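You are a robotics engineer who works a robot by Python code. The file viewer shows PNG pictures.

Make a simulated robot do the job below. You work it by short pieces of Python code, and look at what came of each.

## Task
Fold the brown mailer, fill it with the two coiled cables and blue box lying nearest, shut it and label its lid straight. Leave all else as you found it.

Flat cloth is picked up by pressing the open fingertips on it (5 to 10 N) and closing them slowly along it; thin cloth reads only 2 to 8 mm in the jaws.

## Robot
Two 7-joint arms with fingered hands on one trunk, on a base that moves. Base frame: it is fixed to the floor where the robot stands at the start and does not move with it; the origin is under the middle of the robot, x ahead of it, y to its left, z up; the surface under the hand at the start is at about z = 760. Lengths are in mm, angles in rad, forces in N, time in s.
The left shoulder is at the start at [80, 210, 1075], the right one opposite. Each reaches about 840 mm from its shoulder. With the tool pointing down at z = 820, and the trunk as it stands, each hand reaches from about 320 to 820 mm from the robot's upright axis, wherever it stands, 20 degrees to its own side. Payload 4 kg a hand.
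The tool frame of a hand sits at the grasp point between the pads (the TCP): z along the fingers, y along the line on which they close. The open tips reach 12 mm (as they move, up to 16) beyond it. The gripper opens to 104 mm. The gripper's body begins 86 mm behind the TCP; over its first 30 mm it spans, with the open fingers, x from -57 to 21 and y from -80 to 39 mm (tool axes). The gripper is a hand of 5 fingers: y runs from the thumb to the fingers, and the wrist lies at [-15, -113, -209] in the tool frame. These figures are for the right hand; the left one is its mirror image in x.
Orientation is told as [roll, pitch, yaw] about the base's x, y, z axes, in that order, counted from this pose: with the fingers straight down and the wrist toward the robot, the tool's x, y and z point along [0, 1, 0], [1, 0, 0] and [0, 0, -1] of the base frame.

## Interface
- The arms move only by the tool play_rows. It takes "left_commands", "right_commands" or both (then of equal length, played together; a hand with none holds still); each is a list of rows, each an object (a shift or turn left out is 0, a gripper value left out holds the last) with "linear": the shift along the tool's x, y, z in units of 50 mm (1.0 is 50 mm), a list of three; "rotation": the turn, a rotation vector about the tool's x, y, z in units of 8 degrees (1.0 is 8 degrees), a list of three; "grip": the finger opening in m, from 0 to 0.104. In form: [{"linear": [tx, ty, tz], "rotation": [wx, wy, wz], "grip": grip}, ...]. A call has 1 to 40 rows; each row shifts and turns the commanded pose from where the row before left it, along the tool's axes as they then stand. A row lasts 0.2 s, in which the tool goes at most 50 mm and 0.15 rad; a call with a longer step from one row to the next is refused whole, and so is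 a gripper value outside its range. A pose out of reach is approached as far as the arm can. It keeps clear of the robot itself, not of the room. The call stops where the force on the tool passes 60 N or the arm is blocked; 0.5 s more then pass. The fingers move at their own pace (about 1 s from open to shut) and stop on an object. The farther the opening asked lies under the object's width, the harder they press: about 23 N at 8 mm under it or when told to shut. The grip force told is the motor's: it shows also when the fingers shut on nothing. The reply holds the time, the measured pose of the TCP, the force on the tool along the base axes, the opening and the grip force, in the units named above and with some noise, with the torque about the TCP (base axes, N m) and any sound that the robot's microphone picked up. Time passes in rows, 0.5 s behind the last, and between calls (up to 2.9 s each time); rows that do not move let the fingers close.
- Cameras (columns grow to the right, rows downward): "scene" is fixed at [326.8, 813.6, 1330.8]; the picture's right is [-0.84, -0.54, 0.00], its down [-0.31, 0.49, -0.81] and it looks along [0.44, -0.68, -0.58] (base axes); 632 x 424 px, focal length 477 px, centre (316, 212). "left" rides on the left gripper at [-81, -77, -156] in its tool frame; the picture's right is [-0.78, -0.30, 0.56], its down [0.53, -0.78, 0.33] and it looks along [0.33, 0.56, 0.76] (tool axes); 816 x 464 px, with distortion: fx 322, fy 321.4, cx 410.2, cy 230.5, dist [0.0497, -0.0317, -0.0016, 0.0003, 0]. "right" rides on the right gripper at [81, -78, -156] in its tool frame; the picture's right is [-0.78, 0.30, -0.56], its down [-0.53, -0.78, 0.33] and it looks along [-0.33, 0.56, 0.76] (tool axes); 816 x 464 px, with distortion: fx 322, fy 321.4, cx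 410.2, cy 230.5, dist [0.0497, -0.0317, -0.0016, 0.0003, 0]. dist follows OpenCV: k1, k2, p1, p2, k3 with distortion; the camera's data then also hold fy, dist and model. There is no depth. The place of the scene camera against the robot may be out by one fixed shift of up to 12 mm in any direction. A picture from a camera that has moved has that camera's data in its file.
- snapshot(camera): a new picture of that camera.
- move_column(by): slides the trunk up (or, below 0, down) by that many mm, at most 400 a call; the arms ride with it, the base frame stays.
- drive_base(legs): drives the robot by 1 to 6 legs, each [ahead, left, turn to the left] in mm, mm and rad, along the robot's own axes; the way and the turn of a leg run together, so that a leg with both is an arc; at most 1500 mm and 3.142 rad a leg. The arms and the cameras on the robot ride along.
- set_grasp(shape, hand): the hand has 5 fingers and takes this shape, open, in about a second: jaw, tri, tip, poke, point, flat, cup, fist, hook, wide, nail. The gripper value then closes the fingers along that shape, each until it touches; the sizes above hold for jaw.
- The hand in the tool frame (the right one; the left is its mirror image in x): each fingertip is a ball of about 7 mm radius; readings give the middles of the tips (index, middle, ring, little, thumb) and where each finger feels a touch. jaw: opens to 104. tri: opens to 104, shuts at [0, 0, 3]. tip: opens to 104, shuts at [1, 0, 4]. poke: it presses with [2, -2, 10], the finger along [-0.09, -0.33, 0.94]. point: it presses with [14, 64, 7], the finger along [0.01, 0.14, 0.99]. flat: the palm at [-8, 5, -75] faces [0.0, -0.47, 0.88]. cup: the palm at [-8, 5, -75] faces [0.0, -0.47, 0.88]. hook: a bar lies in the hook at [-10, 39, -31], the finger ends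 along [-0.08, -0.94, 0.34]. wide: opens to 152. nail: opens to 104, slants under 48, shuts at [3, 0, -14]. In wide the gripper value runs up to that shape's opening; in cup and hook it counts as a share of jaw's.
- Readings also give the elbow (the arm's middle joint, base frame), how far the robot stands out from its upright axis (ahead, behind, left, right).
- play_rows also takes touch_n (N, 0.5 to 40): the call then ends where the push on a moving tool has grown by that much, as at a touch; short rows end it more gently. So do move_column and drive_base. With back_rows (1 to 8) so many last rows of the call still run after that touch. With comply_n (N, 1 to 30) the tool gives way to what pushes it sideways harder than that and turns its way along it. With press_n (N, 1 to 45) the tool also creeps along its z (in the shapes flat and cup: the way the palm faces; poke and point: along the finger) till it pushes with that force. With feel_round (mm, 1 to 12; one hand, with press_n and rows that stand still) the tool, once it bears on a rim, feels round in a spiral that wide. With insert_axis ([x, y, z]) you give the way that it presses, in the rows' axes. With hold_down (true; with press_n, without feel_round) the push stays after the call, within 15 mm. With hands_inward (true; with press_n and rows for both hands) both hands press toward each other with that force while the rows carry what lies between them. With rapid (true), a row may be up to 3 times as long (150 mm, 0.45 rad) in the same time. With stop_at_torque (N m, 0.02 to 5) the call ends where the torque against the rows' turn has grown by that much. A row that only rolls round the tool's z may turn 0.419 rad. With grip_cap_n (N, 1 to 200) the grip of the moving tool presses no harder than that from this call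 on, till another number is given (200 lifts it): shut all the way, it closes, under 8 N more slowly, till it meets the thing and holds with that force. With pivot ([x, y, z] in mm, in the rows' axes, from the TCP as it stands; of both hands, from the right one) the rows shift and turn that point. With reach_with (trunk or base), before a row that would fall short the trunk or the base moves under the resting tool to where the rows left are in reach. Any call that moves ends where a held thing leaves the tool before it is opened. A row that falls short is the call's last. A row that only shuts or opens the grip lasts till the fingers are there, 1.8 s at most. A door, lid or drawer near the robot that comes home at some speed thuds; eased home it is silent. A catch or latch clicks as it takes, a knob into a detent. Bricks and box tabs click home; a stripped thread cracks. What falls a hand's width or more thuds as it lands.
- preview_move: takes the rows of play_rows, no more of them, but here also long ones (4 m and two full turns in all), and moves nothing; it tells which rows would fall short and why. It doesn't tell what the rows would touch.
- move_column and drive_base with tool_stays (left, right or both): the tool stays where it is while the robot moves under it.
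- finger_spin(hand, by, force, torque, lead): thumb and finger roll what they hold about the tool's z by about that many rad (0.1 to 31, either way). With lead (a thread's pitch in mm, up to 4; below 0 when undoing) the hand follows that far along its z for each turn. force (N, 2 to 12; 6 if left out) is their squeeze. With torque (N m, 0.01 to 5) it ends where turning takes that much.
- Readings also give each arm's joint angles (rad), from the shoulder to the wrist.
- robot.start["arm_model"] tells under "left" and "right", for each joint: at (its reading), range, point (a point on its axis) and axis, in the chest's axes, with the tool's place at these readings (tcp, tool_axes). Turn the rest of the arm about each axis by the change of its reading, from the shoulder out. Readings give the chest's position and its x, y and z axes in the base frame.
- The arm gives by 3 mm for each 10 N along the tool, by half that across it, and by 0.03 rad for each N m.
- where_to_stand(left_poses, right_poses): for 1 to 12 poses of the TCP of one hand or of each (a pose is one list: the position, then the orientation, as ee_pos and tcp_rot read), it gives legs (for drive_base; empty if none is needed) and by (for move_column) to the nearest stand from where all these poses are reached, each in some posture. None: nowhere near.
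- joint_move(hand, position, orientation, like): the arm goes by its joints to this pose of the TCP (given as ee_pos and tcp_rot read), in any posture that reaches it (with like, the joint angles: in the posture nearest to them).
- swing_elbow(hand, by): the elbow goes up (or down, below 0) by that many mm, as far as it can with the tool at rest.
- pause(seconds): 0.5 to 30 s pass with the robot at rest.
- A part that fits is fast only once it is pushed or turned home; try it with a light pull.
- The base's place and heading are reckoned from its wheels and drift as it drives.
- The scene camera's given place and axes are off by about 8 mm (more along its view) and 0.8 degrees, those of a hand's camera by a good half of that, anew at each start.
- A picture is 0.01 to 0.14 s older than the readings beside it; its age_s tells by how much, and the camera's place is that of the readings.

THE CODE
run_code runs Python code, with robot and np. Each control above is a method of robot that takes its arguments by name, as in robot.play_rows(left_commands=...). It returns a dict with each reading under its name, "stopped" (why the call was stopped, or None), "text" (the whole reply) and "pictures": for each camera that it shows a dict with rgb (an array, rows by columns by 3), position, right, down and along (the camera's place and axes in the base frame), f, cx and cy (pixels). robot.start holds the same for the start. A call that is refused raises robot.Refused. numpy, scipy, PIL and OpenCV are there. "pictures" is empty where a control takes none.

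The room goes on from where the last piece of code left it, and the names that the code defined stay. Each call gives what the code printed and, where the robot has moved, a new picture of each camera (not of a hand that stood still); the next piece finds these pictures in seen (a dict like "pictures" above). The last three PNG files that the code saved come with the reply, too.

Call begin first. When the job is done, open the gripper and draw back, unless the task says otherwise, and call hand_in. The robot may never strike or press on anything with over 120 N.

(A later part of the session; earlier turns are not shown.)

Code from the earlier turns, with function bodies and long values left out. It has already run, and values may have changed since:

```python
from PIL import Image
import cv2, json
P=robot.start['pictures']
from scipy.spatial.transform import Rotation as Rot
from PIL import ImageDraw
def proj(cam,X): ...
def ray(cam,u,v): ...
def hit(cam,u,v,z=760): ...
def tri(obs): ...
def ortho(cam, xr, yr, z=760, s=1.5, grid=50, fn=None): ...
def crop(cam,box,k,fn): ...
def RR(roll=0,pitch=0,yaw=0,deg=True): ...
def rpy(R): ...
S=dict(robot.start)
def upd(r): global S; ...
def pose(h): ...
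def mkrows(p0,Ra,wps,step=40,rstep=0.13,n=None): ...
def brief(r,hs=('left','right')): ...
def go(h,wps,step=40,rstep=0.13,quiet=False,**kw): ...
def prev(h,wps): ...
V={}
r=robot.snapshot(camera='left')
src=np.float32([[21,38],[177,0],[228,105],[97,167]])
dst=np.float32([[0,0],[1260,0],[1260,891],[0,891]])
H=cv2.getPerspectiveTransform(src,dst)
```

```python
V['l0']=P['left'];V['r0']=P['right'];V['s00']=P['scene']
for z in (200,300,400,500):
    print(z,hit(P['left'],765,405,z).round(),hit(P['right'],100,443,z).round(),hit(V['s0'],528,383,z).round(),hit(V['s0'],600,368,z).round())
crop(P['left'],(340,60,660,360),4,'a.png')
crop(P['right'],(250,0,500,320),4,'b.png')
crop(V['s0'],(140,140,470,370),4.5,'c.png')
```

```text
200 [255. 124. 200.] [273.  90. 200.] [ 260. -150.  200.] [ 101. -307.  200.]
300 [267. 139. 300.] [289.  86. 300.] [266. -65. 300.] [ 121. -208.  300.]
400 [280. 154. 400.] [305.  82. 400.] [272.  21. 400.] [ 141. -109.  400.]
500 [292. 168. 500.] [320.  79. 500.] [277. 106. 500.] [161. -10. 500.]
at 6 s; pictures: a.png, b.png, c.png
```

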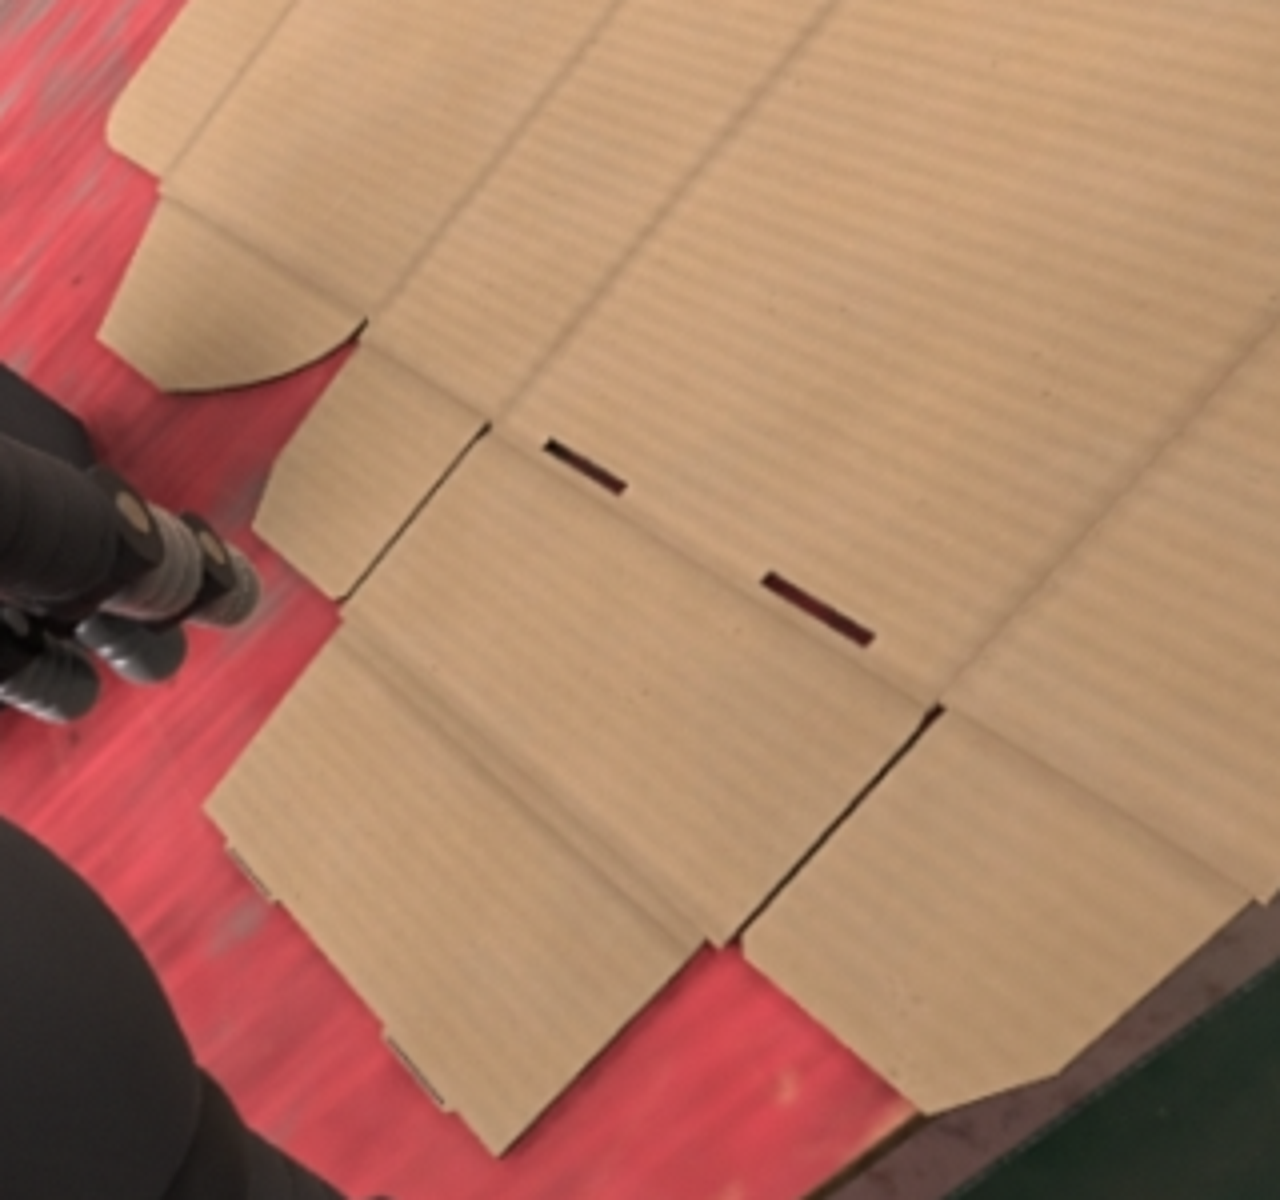

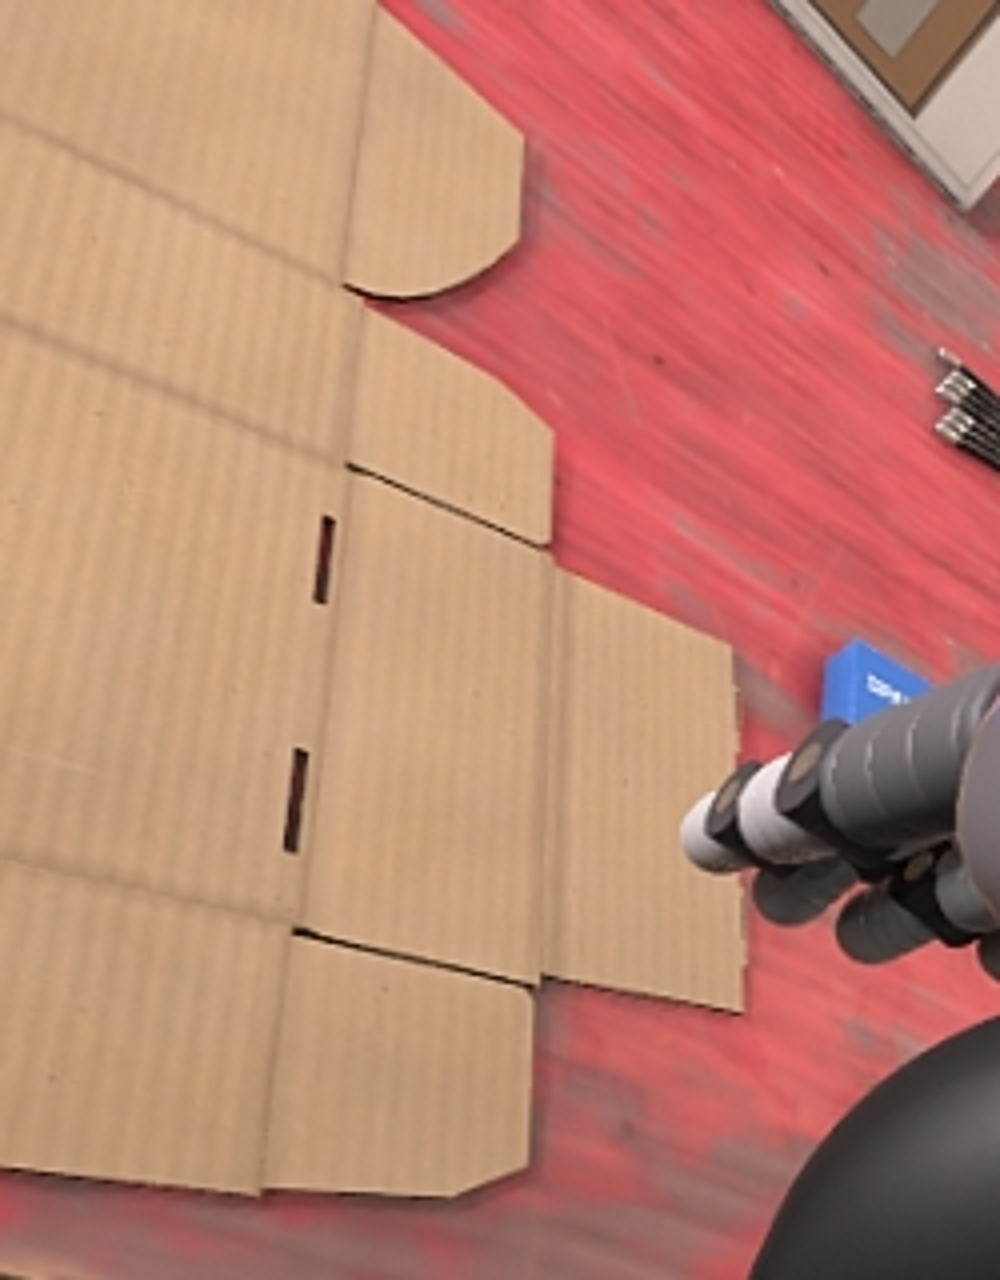

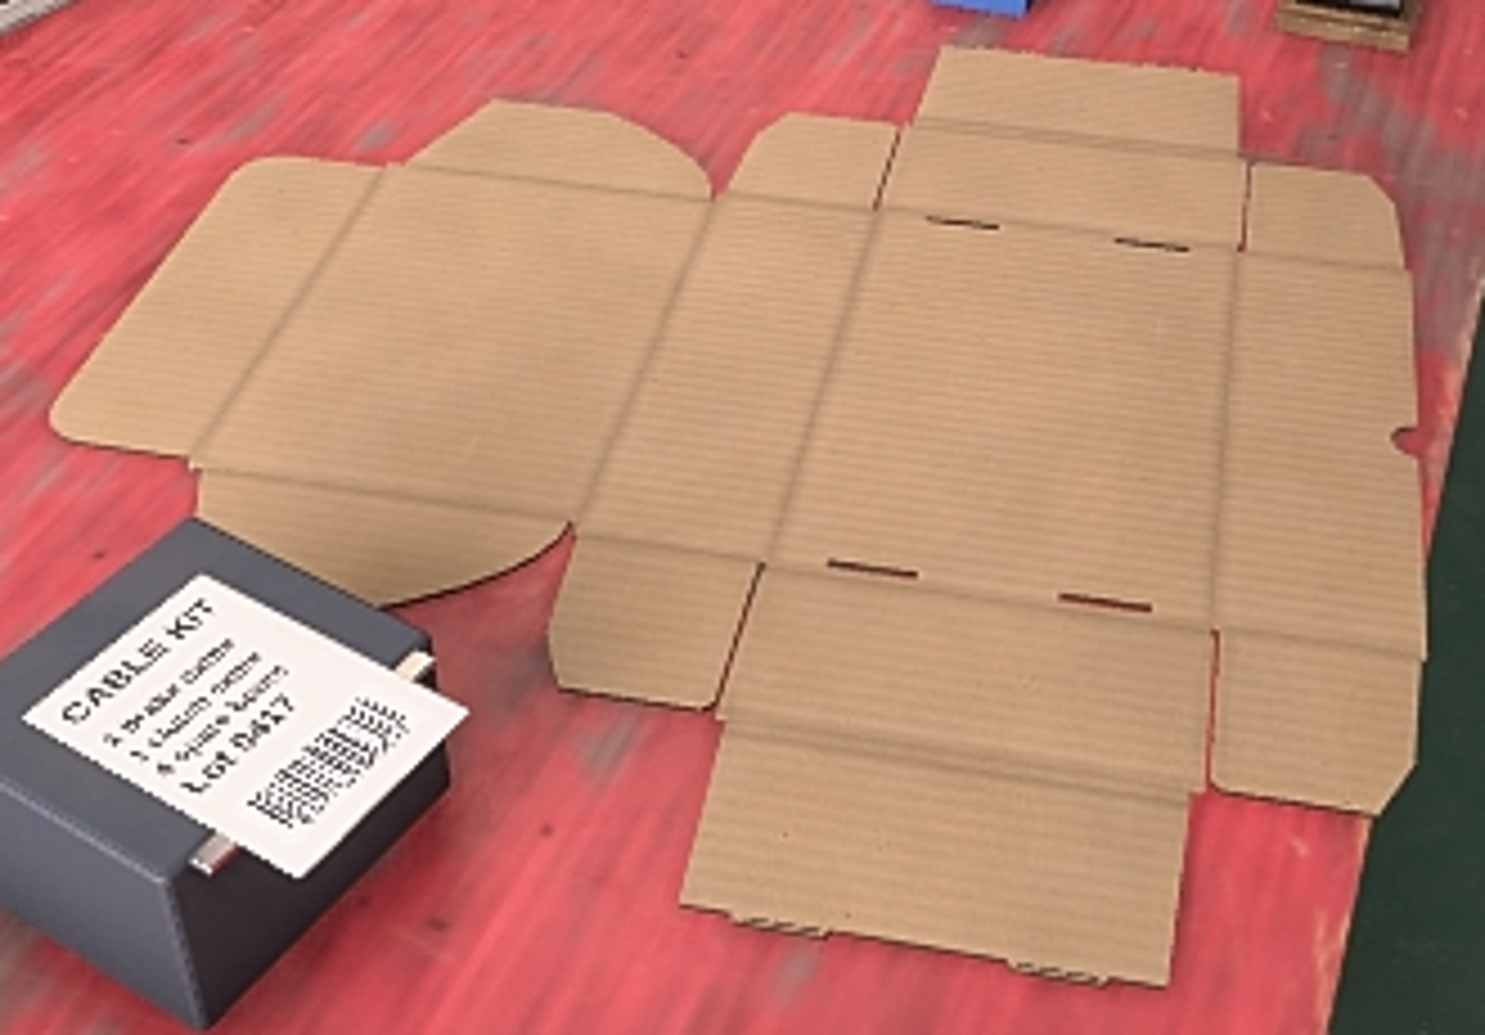

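```python
def snap(h):
    r=robot.snapshot(camera=h); upd(r); c=r['pictures'][h]; c['name']=h
    if h!='scene': c['tp'],c['tR']=pose(h)
    return c
def still(h,t=0.5):
    upd(robot.pause(seconds=t)); return snap(h)
CAL=[]
go('left',[([520,420,1000],RR(0,0,0))]); CAL.append(still('left'))
go('left',[([600,400,980],RR(0,10,-30))]); CAL.append(still('left'))
go('left',[([560,330,930],RR(0,5,-70))]); CAL.append(still('left'))
go('left',[([700,420,1020],RR(0,0,-20))]); CAL.append(still('left'))
go('left',[([480,480,1050],RR(0,0,0))]); CAL.append(still('left'))
go('right',[([560,-100,1000],RR(0,0,10))]); CAL.append(still('right'))
go('right',[([660,-60,960],RR(0,10,40))]); CAL.append(still('right'))
go('right',[([600,0,930],RR(0,5,80))]); CAL.append(still('right'))
go('right',[([720,-60,1020],RR(0,0,30))]); CAL.append(still('right'))
go('right',[([480,-200,1050],RR(0,0,10))]); CAL.append(still('right'))
def sheet(cs,fn,nc=2,k=1):
    ims=[Image.fromarray(c['rgb']) if isinstance(c,dict) else c for c in cs]
    w=max(i.size[0] for i in ims);h=max(i.size[1] for i in ims)
    o=Image.new('RGB',(w*nc,h*((len(ims)+nc-1)//nc)))
    for i,m in enumerate(ims): o.paste(m,((i%nc)*w,(i//nc)*h))
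    if k!=1: o=o.resize((int(o.size[0]*k),int(o.size[1]*k)),Image.LANCZOS)
    o.save(fn)
sheet(CAL[:4],'a.png');sheet(CAL[5:9],'b.png')
```

```text
L p [519.0, 421.2, 999.7] rpy [-0.1 -0.2 -0.2] F [-0.1, 0.1, -0.4] g 103.6 0.0
L p [598.4, 398.5, 978.8] rpy [  0.1  10.3 -30.3] F [0.1, -0.4, 0.1] g 103.6 0.1
L p [558.6, 330.9, 930.0] rpy [ -0.2   5.  -70. ] F [-1.3, 0.6, -0.4] g 103.6 0.1
L p [701.5, 417.8, 1019.8] rpy [ -0.2  -0.1 -19.9] F [-0.2, -1.4, 0.5] g 103.6 0.0
L p [479.5, 483.2, 1050.4] rpy [ 0.  -0.1 -0.3] F [-0.7, 0.0, -0.3] g 103.6 0.0
R p [557.8, -99.7, 1000.9] rpy [ 0.1  0.  10. ] F [-0.1, -0.2, 0.3] g 103.7 0.0
R p [659.9, -59.6, 960.5] rpy [-0.3 10.  40.1] F [0.2, -0.6, -0.1] g 103.7 0.0
R p [598.7, 0.4, 932.4] rpy [-0.1  4.9 80.2] F [0.0, -0.1, 0.6] g 103.7 0.0
R p [719.8, -58.7, 1019.8] rpy [ 0.3  0.3 30.2] F [0.5, -0.3, 0.2] g 103.7 0.1
R p [480.4, -199.7, 1047.7] rpy [-0.1 -0.5 10. ] F [-0.7, 0.0, -0.9] g 103.7 0.1
at 30 s; pictures: scene, right, left, a.png, b.png
```

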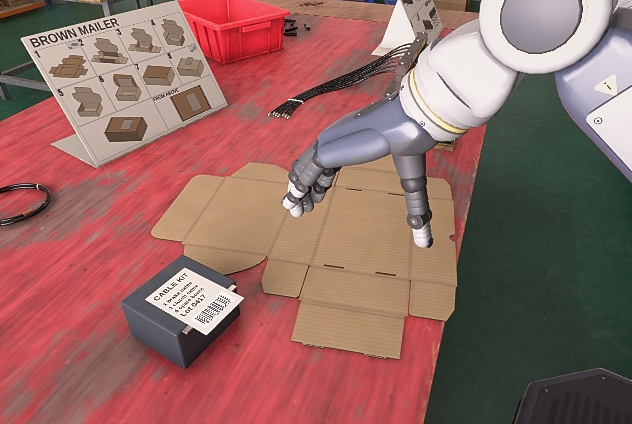

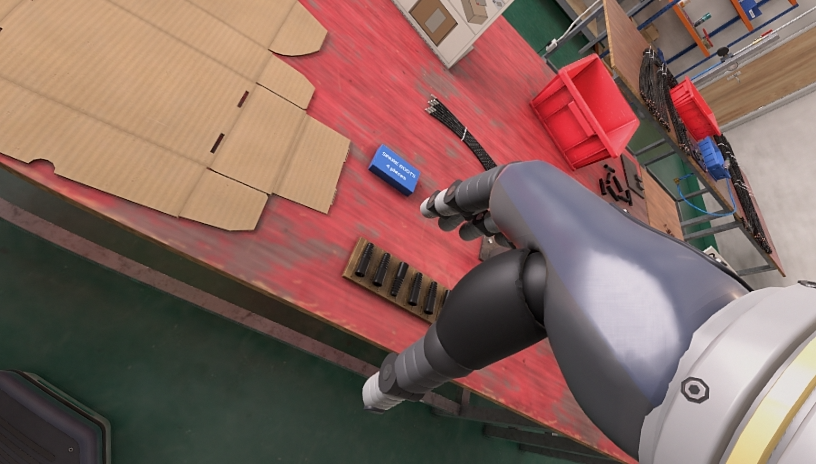

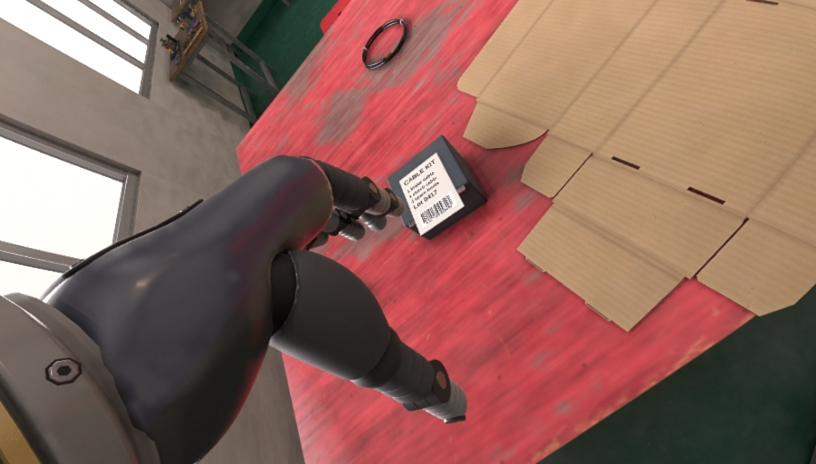

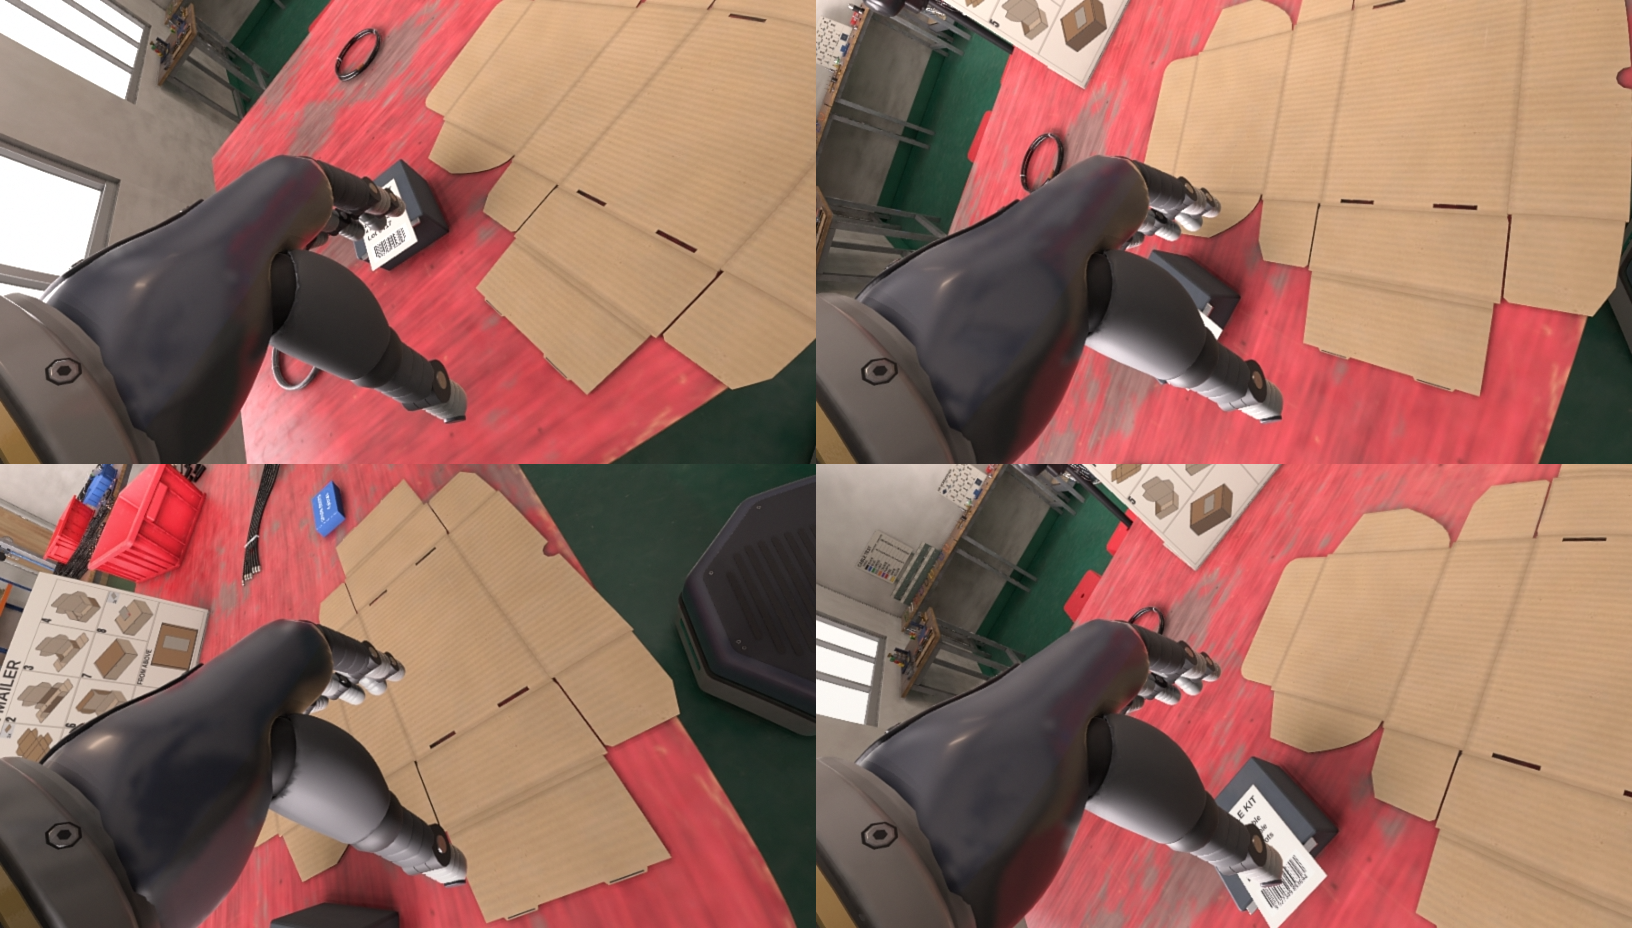

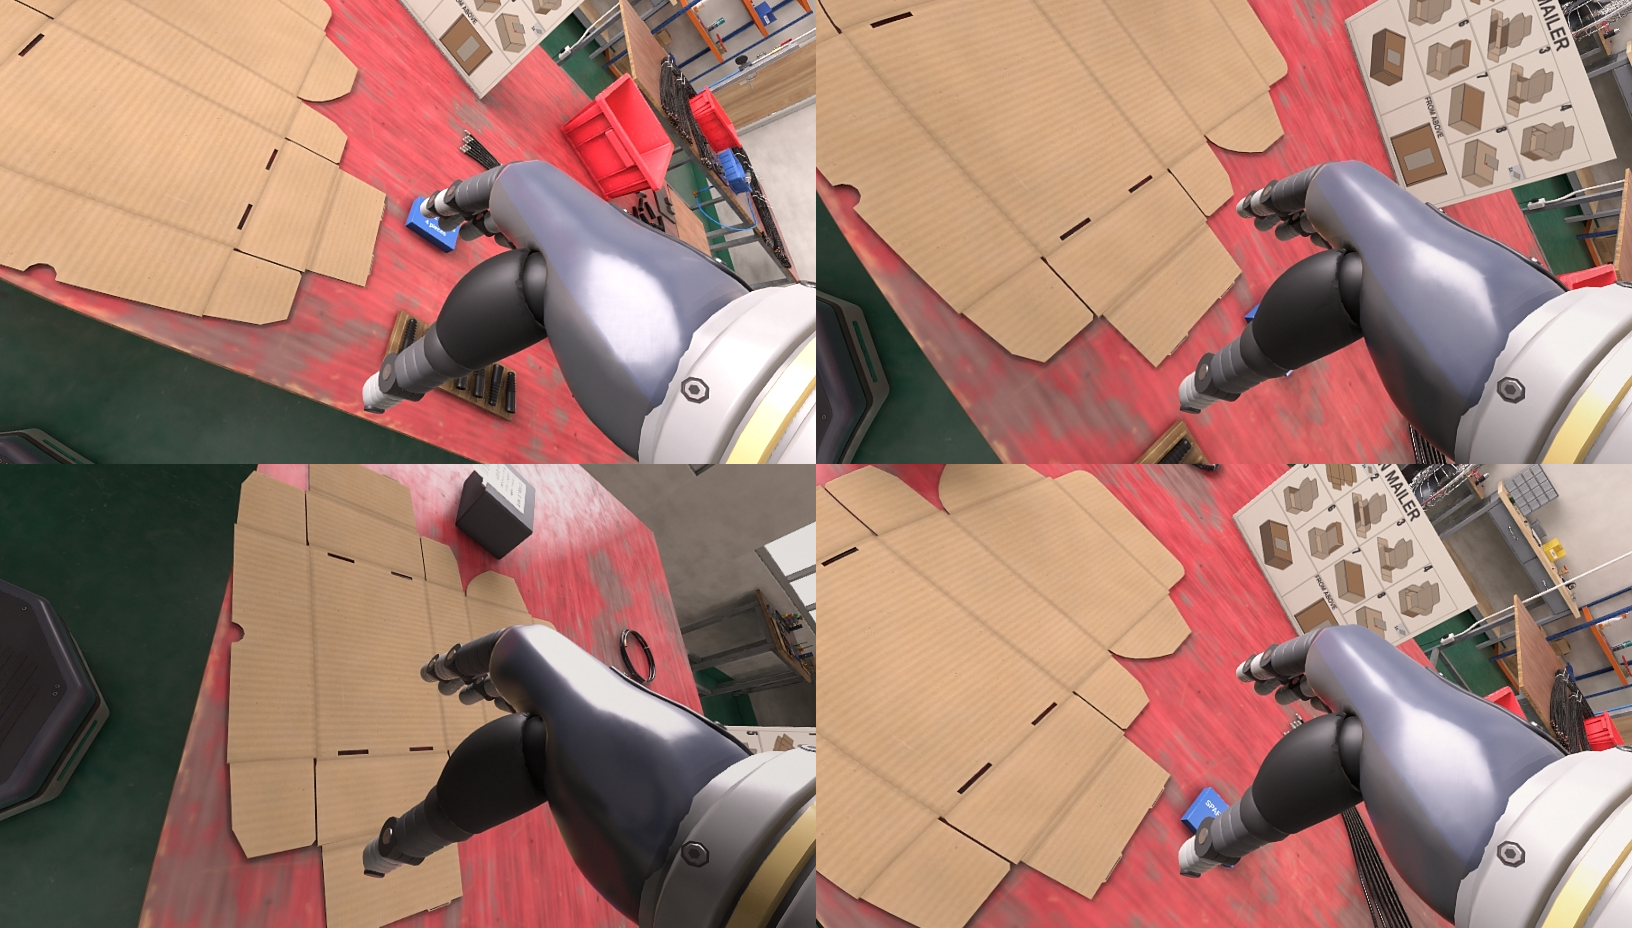

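```python
from scipy.optimize import least_squares
for k in ('l0','l1','l2'): V[k]['name']='left'
for k in ('r0','r1'): V[k]['name']='right'
V['s0']['name']='scene'
ALL=CAL+[V['l0'],V['l1'],V['r0'],V['r1'],V['s0']]
# hand masks (open jaw)
def handmask(c):
    m=np.full(c['rgb'].shape[:2],255,np.uint8)
    if c['name']=='right': cv2.fillPoly(m,[np.array([[410,190],[480,150],[560,150],[816,270],[816,464],[620,464],[540,360],[370,425],[350,390],[420,320],[450,260],[415,230]])],0)
    if c['name']=='left': cv2.fillPoly(m,[np.array([[415,190],[340,145],[260,145],[0,280],[0,464],[210,464],[280,360],[450,435],[480,400],[410,320],[370,260],[410,230]])],0)
    if c['name']=='scene': cv2.fillPoly(m,[np.array([[300,0],[632,0],[632,424],[500,424],[480,150],[410,150],[400,110],[300,110]])],0)
    return m
XR=(380,1350);YR=(-450,750);SC=1.0
def orth_arr(c,z=760):
    xs=np.arange(XR[1],XR[0],-1/SC); ys=np.arange(YR[1],YR[0],-1/SC)
    X,Y=np.meshgrid(xs,ys,indexing='ij')
    Pw=np.stack([X,Y,np.full_like(X,z)],-1)
    uv=proj(c,Pw).astype(np.float32)
    g=cv2.remap(np.ascontiguousarray(c['rgb'][...,1]),uv[...,0],uv[...,1],cv2.INTER_CUBIC)
    m=cv2.remap(handmask(c),uv[...,0],uv[...,1],cv2.INTER_NEAREST)
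    m[((Pw-c['position'])@c['along'])<0.5*np.linalg.norm(Pw-c['position'],axis=-1)]=0
    g=g.astype(np.float32); g=cv2.GaussianBlur(g,(0,0),1.2); b=cv2.GaussianBlur(g,(0,0),8)
    return (g-b)/(b+20),m
O=[orth_arr(c) for c in ALL]
def tracks(ALL,O,rad=16,sr=32,thr=0.8):
    T=[];used=np.zeros(O[0][1].shape,np.uint8)
    for i,(g,m) in enumerate(O):
        mm=cv2.erode(m,np.ones((2*rad+5,2*rad+5),np.uint8)); mm[used>0]=0
        mm[:sr+rad+2]=0;mm[-sr-rad-2:]=0;mm[:,:sr+rad+2]=0;mm[:,-sr-rad-2:]=0
        pts=cv2.goodFeaturesToTrack(g,60,0.01,18,mask=mm,blockSize=9)
        if pts is None: continue
        for x,y in pts[:,0].astype(int):
            t=g[y-rad:y+rad+1,x-rad:x+rad+1]; ob=[(i,x,y)]
            for j,(g2,m2) in enumerate(O):
                if j==i or m2[y,x]==0: continue
                w=g2[y-rad-sr:y+rad+sr+1,x-rad-sr:x+rad+sr+1]
                res=cv2.matchTemplate(w,t,cv2.TM_CCOEFF_NORMED); _,mx,_,(a,b)=cv2.minMaxLoc(res)
                if mx<thr or a in(0,2*sr) or b in (0,2*sr): continue
                r2=res.copy(); r2[max(0,b-5):b+6,max(0,a-5):a+6]=-1
                if r2.max()>mx-0.07: continue
                da=0.5*(res[b,a-1]-res[b,a+1])/(res[b,a-1]-2*mx+res[b,a+1]); db=0.5*(res[b-1,a]-res[b+1,a])/(res[b-1,a]-2*mx+res[b+1,a])
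                xx,yy=x+a-sr+da,y+b-sr+db
                if m2[int(yy)-rad:int(yy)+rad,int(xx)-rad:int(xx)+rad].min()==0: continue
                ob.append((j,xx,yy))
            if len(ob)>=3:
                cv2.circle(used,(int(x),int(y)),12,1,-1)
                T.append([(j,)+tuple(proj(ALL[j],[XR[1]-yy/SC,YR[1]-xx/SC,760])) for j,xx,yy in ob])
    return T
T=tracks(ALL,O); print(len(T),sum(map(len,T)))
def corr(c,d):
    c2=dict(c); Rc=np.stack([c['right'],c['down'],c['along']],1)
    U,_,Vt=np.linalg.svd(Rc); Rc=U@Vt
    c2['position']=c['position']+Rc@d[:3]; Rn=Rc@Rot.from_rotvec(d[3:6]/100).as_matrix()
    c2['right'],c2['down'],c2['along']=Rn.T; return c2
idx={'left':0,'right':1,'scene':2}
def camray(c,u,v): 
    return np.stack([c['right'],c['down'],c['along']])@ray(c,u,v)
TI=np.array([k for k,t in enumerate(T) for o in t]);CI=np.array([o[0] for t in T for o in t]);D=np.array([camray(ALL[o[0]],o[1],o[2]) for t in T for o in t])
def solve(x,W):
    cs=[corr(c,x[6*idx[c['name']]:6*idx[c['name']]+6]+(x[18+6*i:24+6*i] if c['name']!='scene' else 0)) for i,c in enumerate(ALL)]
    Rs=np.array([np.stack([c['right'],c['down'],c['along']],1) for c in cs]);Ps=np.array([c['position'] for c in cs])
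    d=np.einsum('nij,nj->ni',Rs[CI],D); d/=np.linalg.norm(d,axis=1)[:,None]
    M=(np.eye(3)-d[:,:,None]*d[:,None,:])*W[:,None,None]
    A=np.zeros((len(T),3,3))+1e-9*np.eye(3);b=np.zeros((len(T),3)); np.add.at(A,TI,M);np.add.at(b,TI,np.einsum('nij,nj->ni',M,Ps[CI]))
    X=np.linalg.solve(A,b[...,None])[...,0]; v=X[TI]-Ps[CI]
    return X,np.cross(v/np.linalg.norm(v,axis=1)[:,None],d)*330
sig=np.r_[[3,3,3,.5,.5,.5]*2,[8,8,8,1,1,1],[.5,.5,.5,.15,.15,.15]*len(ALL)]
x=np.zeros(len(sig));W=np.ones(len(TI))
for it in range(6):
    f=lambda x:np.r_[(solve(x,W)[1]*np.sqrt(W)[:,None]).ravel()/0.6,x/sig]
    x=least_squares(f,x).x; X,e=solve(x,W); en=np.linalg.norm(e,axis=1); W=1/(1+(en/0.7)**2)**(1 if it<2 else 2)+1e-4
    print(np.median(en),(en<1).mean())
print(x[:18].reshape(3,6).round(2)); print(x[18:].reshape(-1,6).round(2))
CC={k:x[6*i:6*i+6] for k,i in idx.items()}
good=np.array([ (en[TI==k]<0.8).sum()>=3 for k in range(len(T))])
im=ortho(corr(V['s0'],CC['scene']),XR,YR,s=1.2);d=ImageDraw.Draw(im)
for p in X[good]:
    a,b=(YR[1]-p[1])*1.2,(XR[1]-p[0])*1.2; d.ellipse([a-2,b-2,a+2,b+2],fill='blue'); d.text((a+3,b),'%.0f'%(p[2]-760),fill='white')
im.save('a.png')
```

```text
282 1711
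0.12415637837751542 0.9877264757451782
0.10407209720345262 0.98947983635301
0.10347117385246048 0.9924021040327294
0.10161390099051988 0.9912331969608417
0.10089813438386457 0.9912331969608417
0.10064494730562798 0.9912331969608417
[[ 0.74  1.16  5.41  0.04 -0.91 -0.25]
 [-1.89  2.53 -3.8   0.12  0.02  0.39]
 [ 1.75  2.76  0.1  -1.26  0.3  -0.11]]
[[-0.08 -0.12  0.41 -0.06  0.03  0.01]
 [ 0.26  0.02 -0.03  0.1   0.04  0.1 ]
 [-0.51 -0.1   0.34 -0.   -0.2  -0.09]
 [-0.48  0.09 -0.61 -0.03 -0.12 -0.13]
 [ 0.04  0.08  0.22 -0.03  0.06  0.09]
 [-0.15 -0.05  0.06 -0.01 -0.07  0.02]
 [-0.12 -0.22 -0.07 -0.08 -0.01  0.23]
 [ 0.23 -0.11 -0.07  0.08  0.1   0.05]
 [-0.06 -0.47 -0.05  0.19 -0.03  0.04]
 [ 0.19  0.38 -0.43  0.04  0.08 -0.1 ]
 [ 0.57  0.33 -0.53 -0.01  0.08 -0.05]
 [ 0.22 -0.27  0.36  0.04  0.03  0.05]
 [-0.1   0.22  0.18 -0.03 -0.01 -0.1 ]
 [-0.04  0.33  0.27 -0.18 -0.07 -0.11]
 [ 0.    0.    0.    0.    0.    0.  ]]
at 30 s; pictures: a.png
```

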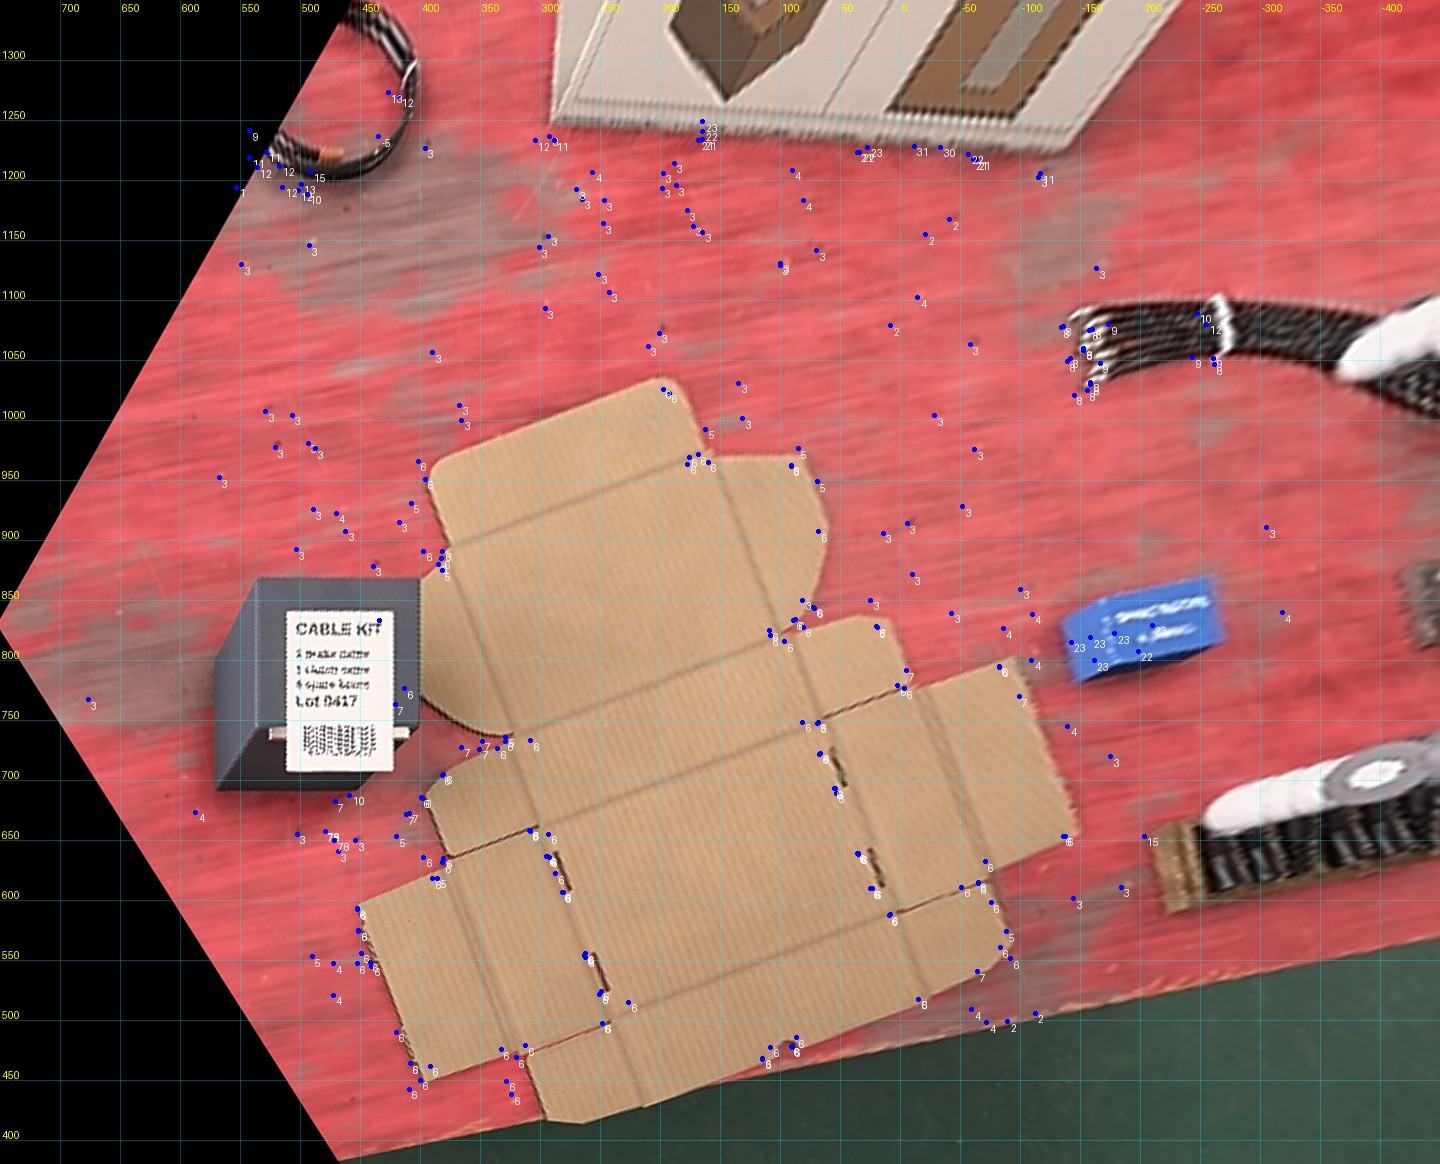

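```python
ALLC=[corr(c,x[6*idx[c['name']]:6*idx[c['name']]+6]+(x[18+6*i:24+6*i] if c['name']!='scene' else 0)) for i,c in enumerate(ALL)]
MAPX=X[good].copy()
class Fr:
    def __init__(s,x,y,a,z=763): s.o=np.array([x,y,z],float); s.a=a; s.R=Rot.from_euler('z',a,degrees=True).as_matrix()
    def w(s,p): return np.asarray(p,float)@s.R.T+s.o
    def l(s,p): return (np.asarray(p,float)-s.o)@s.R
    def __repr__(s): return 'Fr(%.1f,%.1f,%.2f,%.1f)'%(s.o[0],s.o[1],s.a,s.o[2])
def orthoF(cams,F,xr,yr,z=3,s=2,grid=50,fn=None):
    xs=np.arange(xr[1],xr[0],-1/s); ys=np.arange(yr[1],yr[0],-1/s)
    Xg,Yg=np.meshgrid(xs,ys,indexing='ij'); Pw=F.w(np.stack([Xg,Yg,np.full_like(Xg,z)],-1))
    if isinstance(cams,dict): cams=[cams]
    acc=0;ws=1e-12
    for c in cams:
        uv=proj(c,Pw).astype(np.float32)
        im=cv2.remap(np.ascontiguousarray(c['rgb']),uv[...,0],uv[...,1],cv2.INTER_CUBIC).astype(float)
        dist=np.linalg.norm(Pw-c['position'],axis=-1)
        m=cv2.remap(handmask(c) if len(cams)>1 else np.full(c['rgb'].shape[:2],255,np.uint8),uv[...,0],uv[...,1],cv2.INTER_NEAREST)/255*(((Pw-c['position'])@c['along'])>0.45*dist)
        w=m*(400/dist)**6; acc=acc+im*w[...,None]; ws=ws+w
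    im=Image.fromarray((acc/ws[...,None]).clip(0,255).astype(np.uint8))
    if grid:
        d=ImageDraw.Draw(im,'RGBA')
        for x_ in np.arange(np.ceil(xr[0]/grid)*grid,xr[1],grid):
            r=(xr[1]-x_)*s; d.line([(0,r),(im.size[0],r)],fill=(0,255,255,70)); d.text((2,r-11),str(int(x_)),fill=(255,255,0,255))
        for y_ in np.arange(np.ceil(yr[0]/grid)*grid,yr[1],grid):
            c_=(yr[1]-y_)*s; d.line([(c_,0),(c_,im.size[1])],fill=(0,255,255,70)); d.text((c_+2,2),str(int(y_)),fill=(255,255,0,255))
    if fn: im.save(fn)
    return im
B=Fr(625,154,20.5)
orthoF(ALLC[:14],B,(-200,440),(-320,320),s=2.4,fn='a.png')
```

```text
at 30 s; pictures: a.png
```

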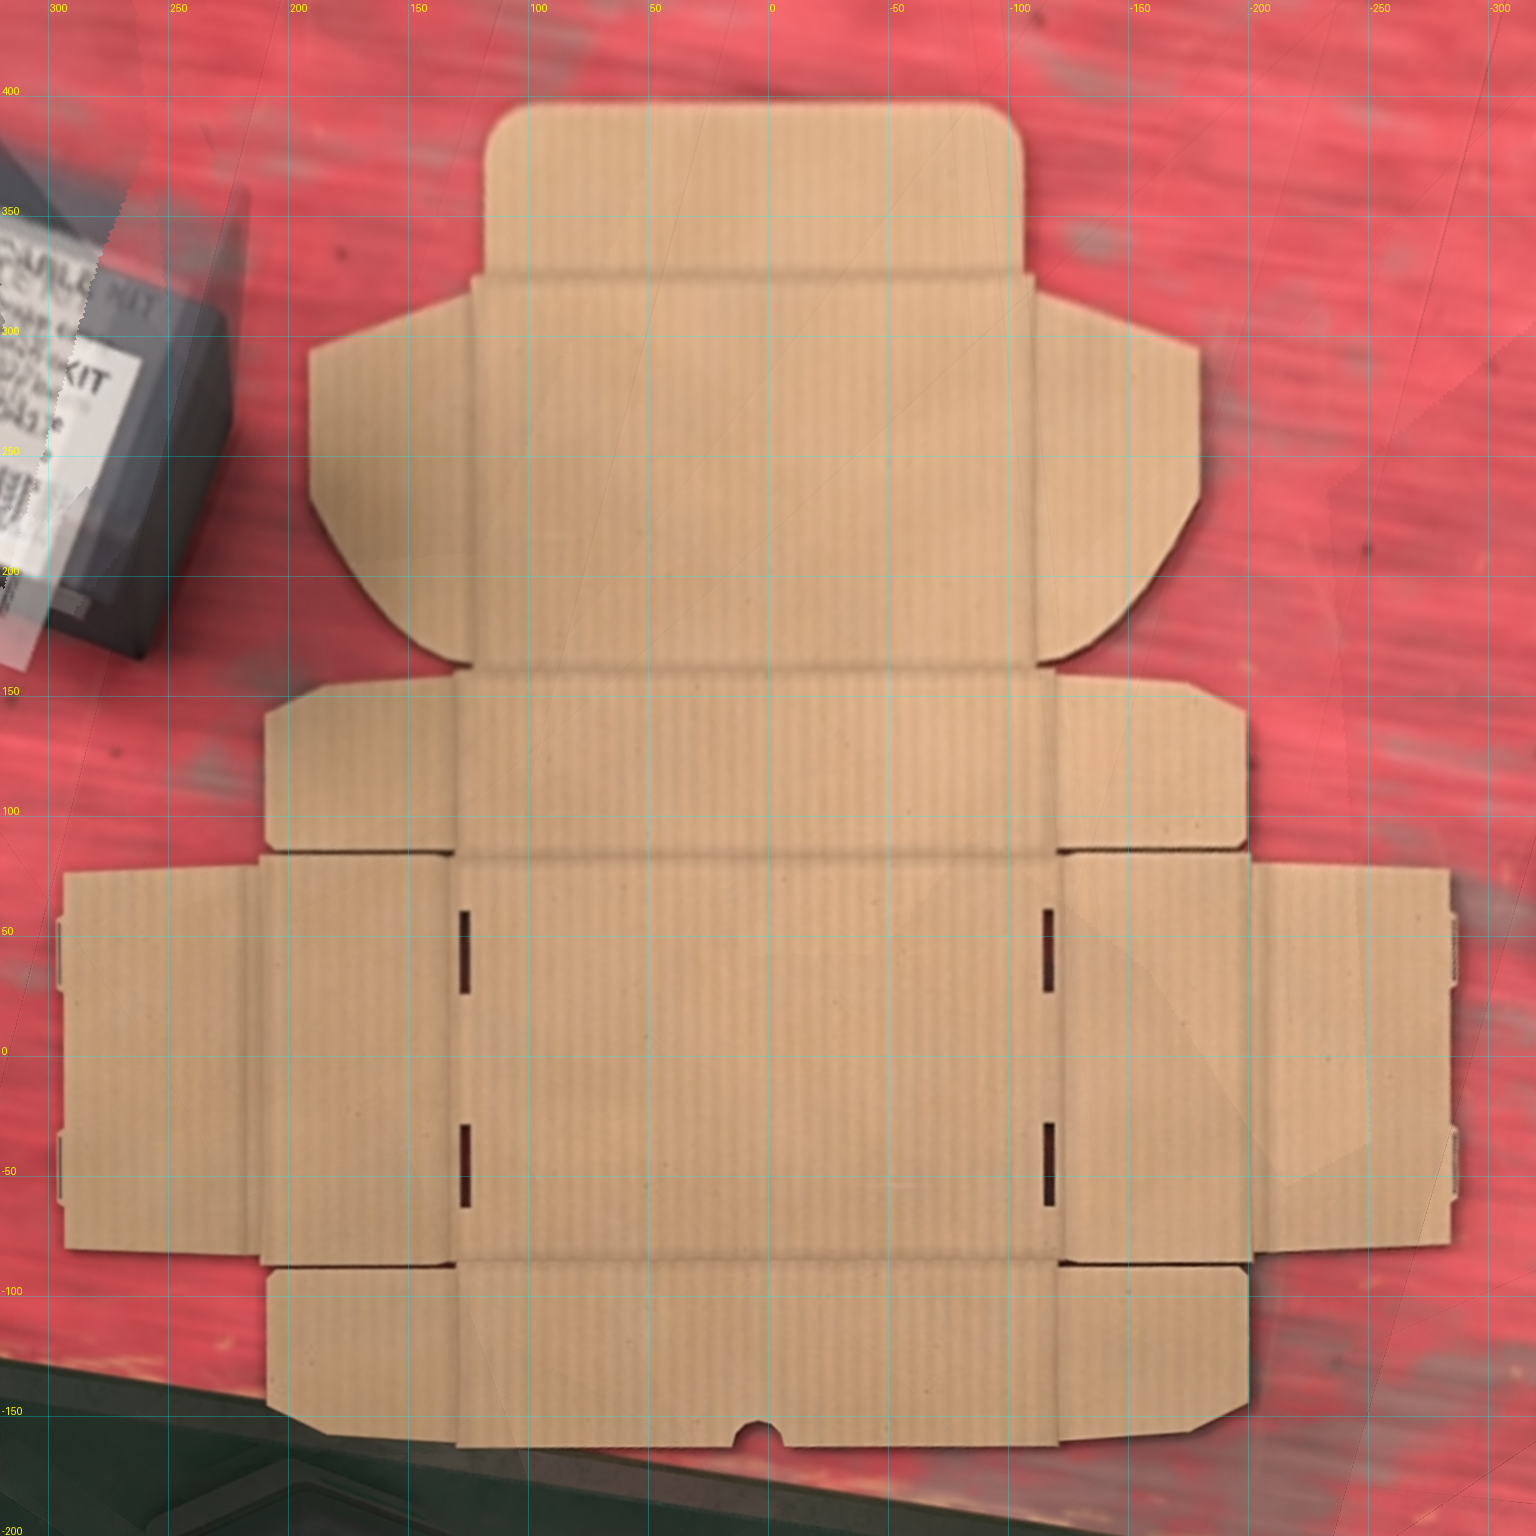

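```python
o=B.w([-1,4.8,0]); B=Fr(o[0],o[1],20.62); BMAP=B; print(B)
MAPF=Fr(0,0,0); MX=(250,1500);MY=(-500,1100)
MAPIM=np.array(orthoF(ALLC+[corr(V['l2'],CC['left'])],MAPF,MX,MY,z=0,s=1,grid=0))
go('left',[([450,330,1020],RR(0,0,-20))]);go('right',[([450,-330,1020],RR(0,0,20))])
def drive_to(xy,adeg,**kw):
    x0,y0,h0=S['robot x, y, heading']; d=np.array(xy)-[x0,y0]; c,s_=np.cos(h0),np.sin(h0)
    dh=(np.radians(adeg)-h0+np.pi)%(2*np.pi)-np.pi
    legs=[]
    if np.linalg.norm(d)>2: legs.append([c*d[0]+s_*d[1],-s_*d[0]+c*d[1],0])
    if abs(dh)>0.004: legs.append([0,0,dh])
    r=upd(robot.drive_base(legs=legs,**kw)); print(r['robot x, y, heading'],r['stopped']); return r
r=drive_to(B.w([-530,0,0])[:2],B.a)
print(r['text'])
Image.fromarray(MAPIM).save('a.png')
```

```text
Fr(622.4,158.1,20.62,763.0)
L p [450.9, 329.5, 1021.1] rpy [  0.3   0.3 -19.8] F [0.0, -0.5, 0.3] g 103.6 0.0
R p [448.6, -330.5, 1021.4] rpy [ 0.2  0.3 20. ] F [-0.2, -0.6, 0.0] g 103.7 0.1
[125.0, -24.1, 0.367] None
clock: 36.1
left_ee_pos: [429.8, 440.5, 1020.5]
left_tcp_rot: [0.002, 0.006, 0.02]
left_force: [0.5, 0.9, -0.3]
left_ft_torque: [-0.03, 0.0, 0.03]
left_grip_width: 103.6
left_grip_force: 0.0
left_shape: jaw
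left_fingertips: [[-6.5, 58.2, 3.4], [11.0, 58.9, 3.6], [28.2, 59.5, 0.0], [42.7, 57.0, -19.4], [0.7, -58.3, 1.3]]
left_joint angles: [1.314, 1.538, -0.92, 1.751, 1.597, -1.576, 0.086]
left_elbow: [74.7, 492.4, 1053.7]
right_ee_pos: [662.0, -175.7, 1020.4]
right_tcp_rot: [0.004, 0.009, 0.715]
right_force: [-0.6, -0.5, -0.7]
right_ft_torque: [0.0, -0.01, -0.05]
right_grip_width: 103.7
right_grip_force: 0.1
right_shape: jaw
right_fingertips: [[6.2, 57.6, 2.2], [-11.1, 58.5, 4.1], [-27.8, 58.4, 0.4], [-42.9, 57.1, -18.6], [0.3, -59.0, 2.2]]
right_joint angles: [-0.368, 1.915, 1.251, 1.751, -1.316, -1.918, -1.637]
right_elbow: [471.6, 9.4, 1169.2]
trunk travel left (down, up): [-449.0, 391.0]
robot x, y, heading: [125.0, -24.1, 0.367]
stands out: [530.0, 270.0, 570.0, 432.0]
chest position: [127.8, -27.8, 1073.3]
chest axes: [[0.9334, 0.3589, -0.0026], [-0.3589, 0.9334, -0.0005], [0.0022, 0.0013, 1.0]]
at 36 s; pictures: scene, right, left, a.png
```

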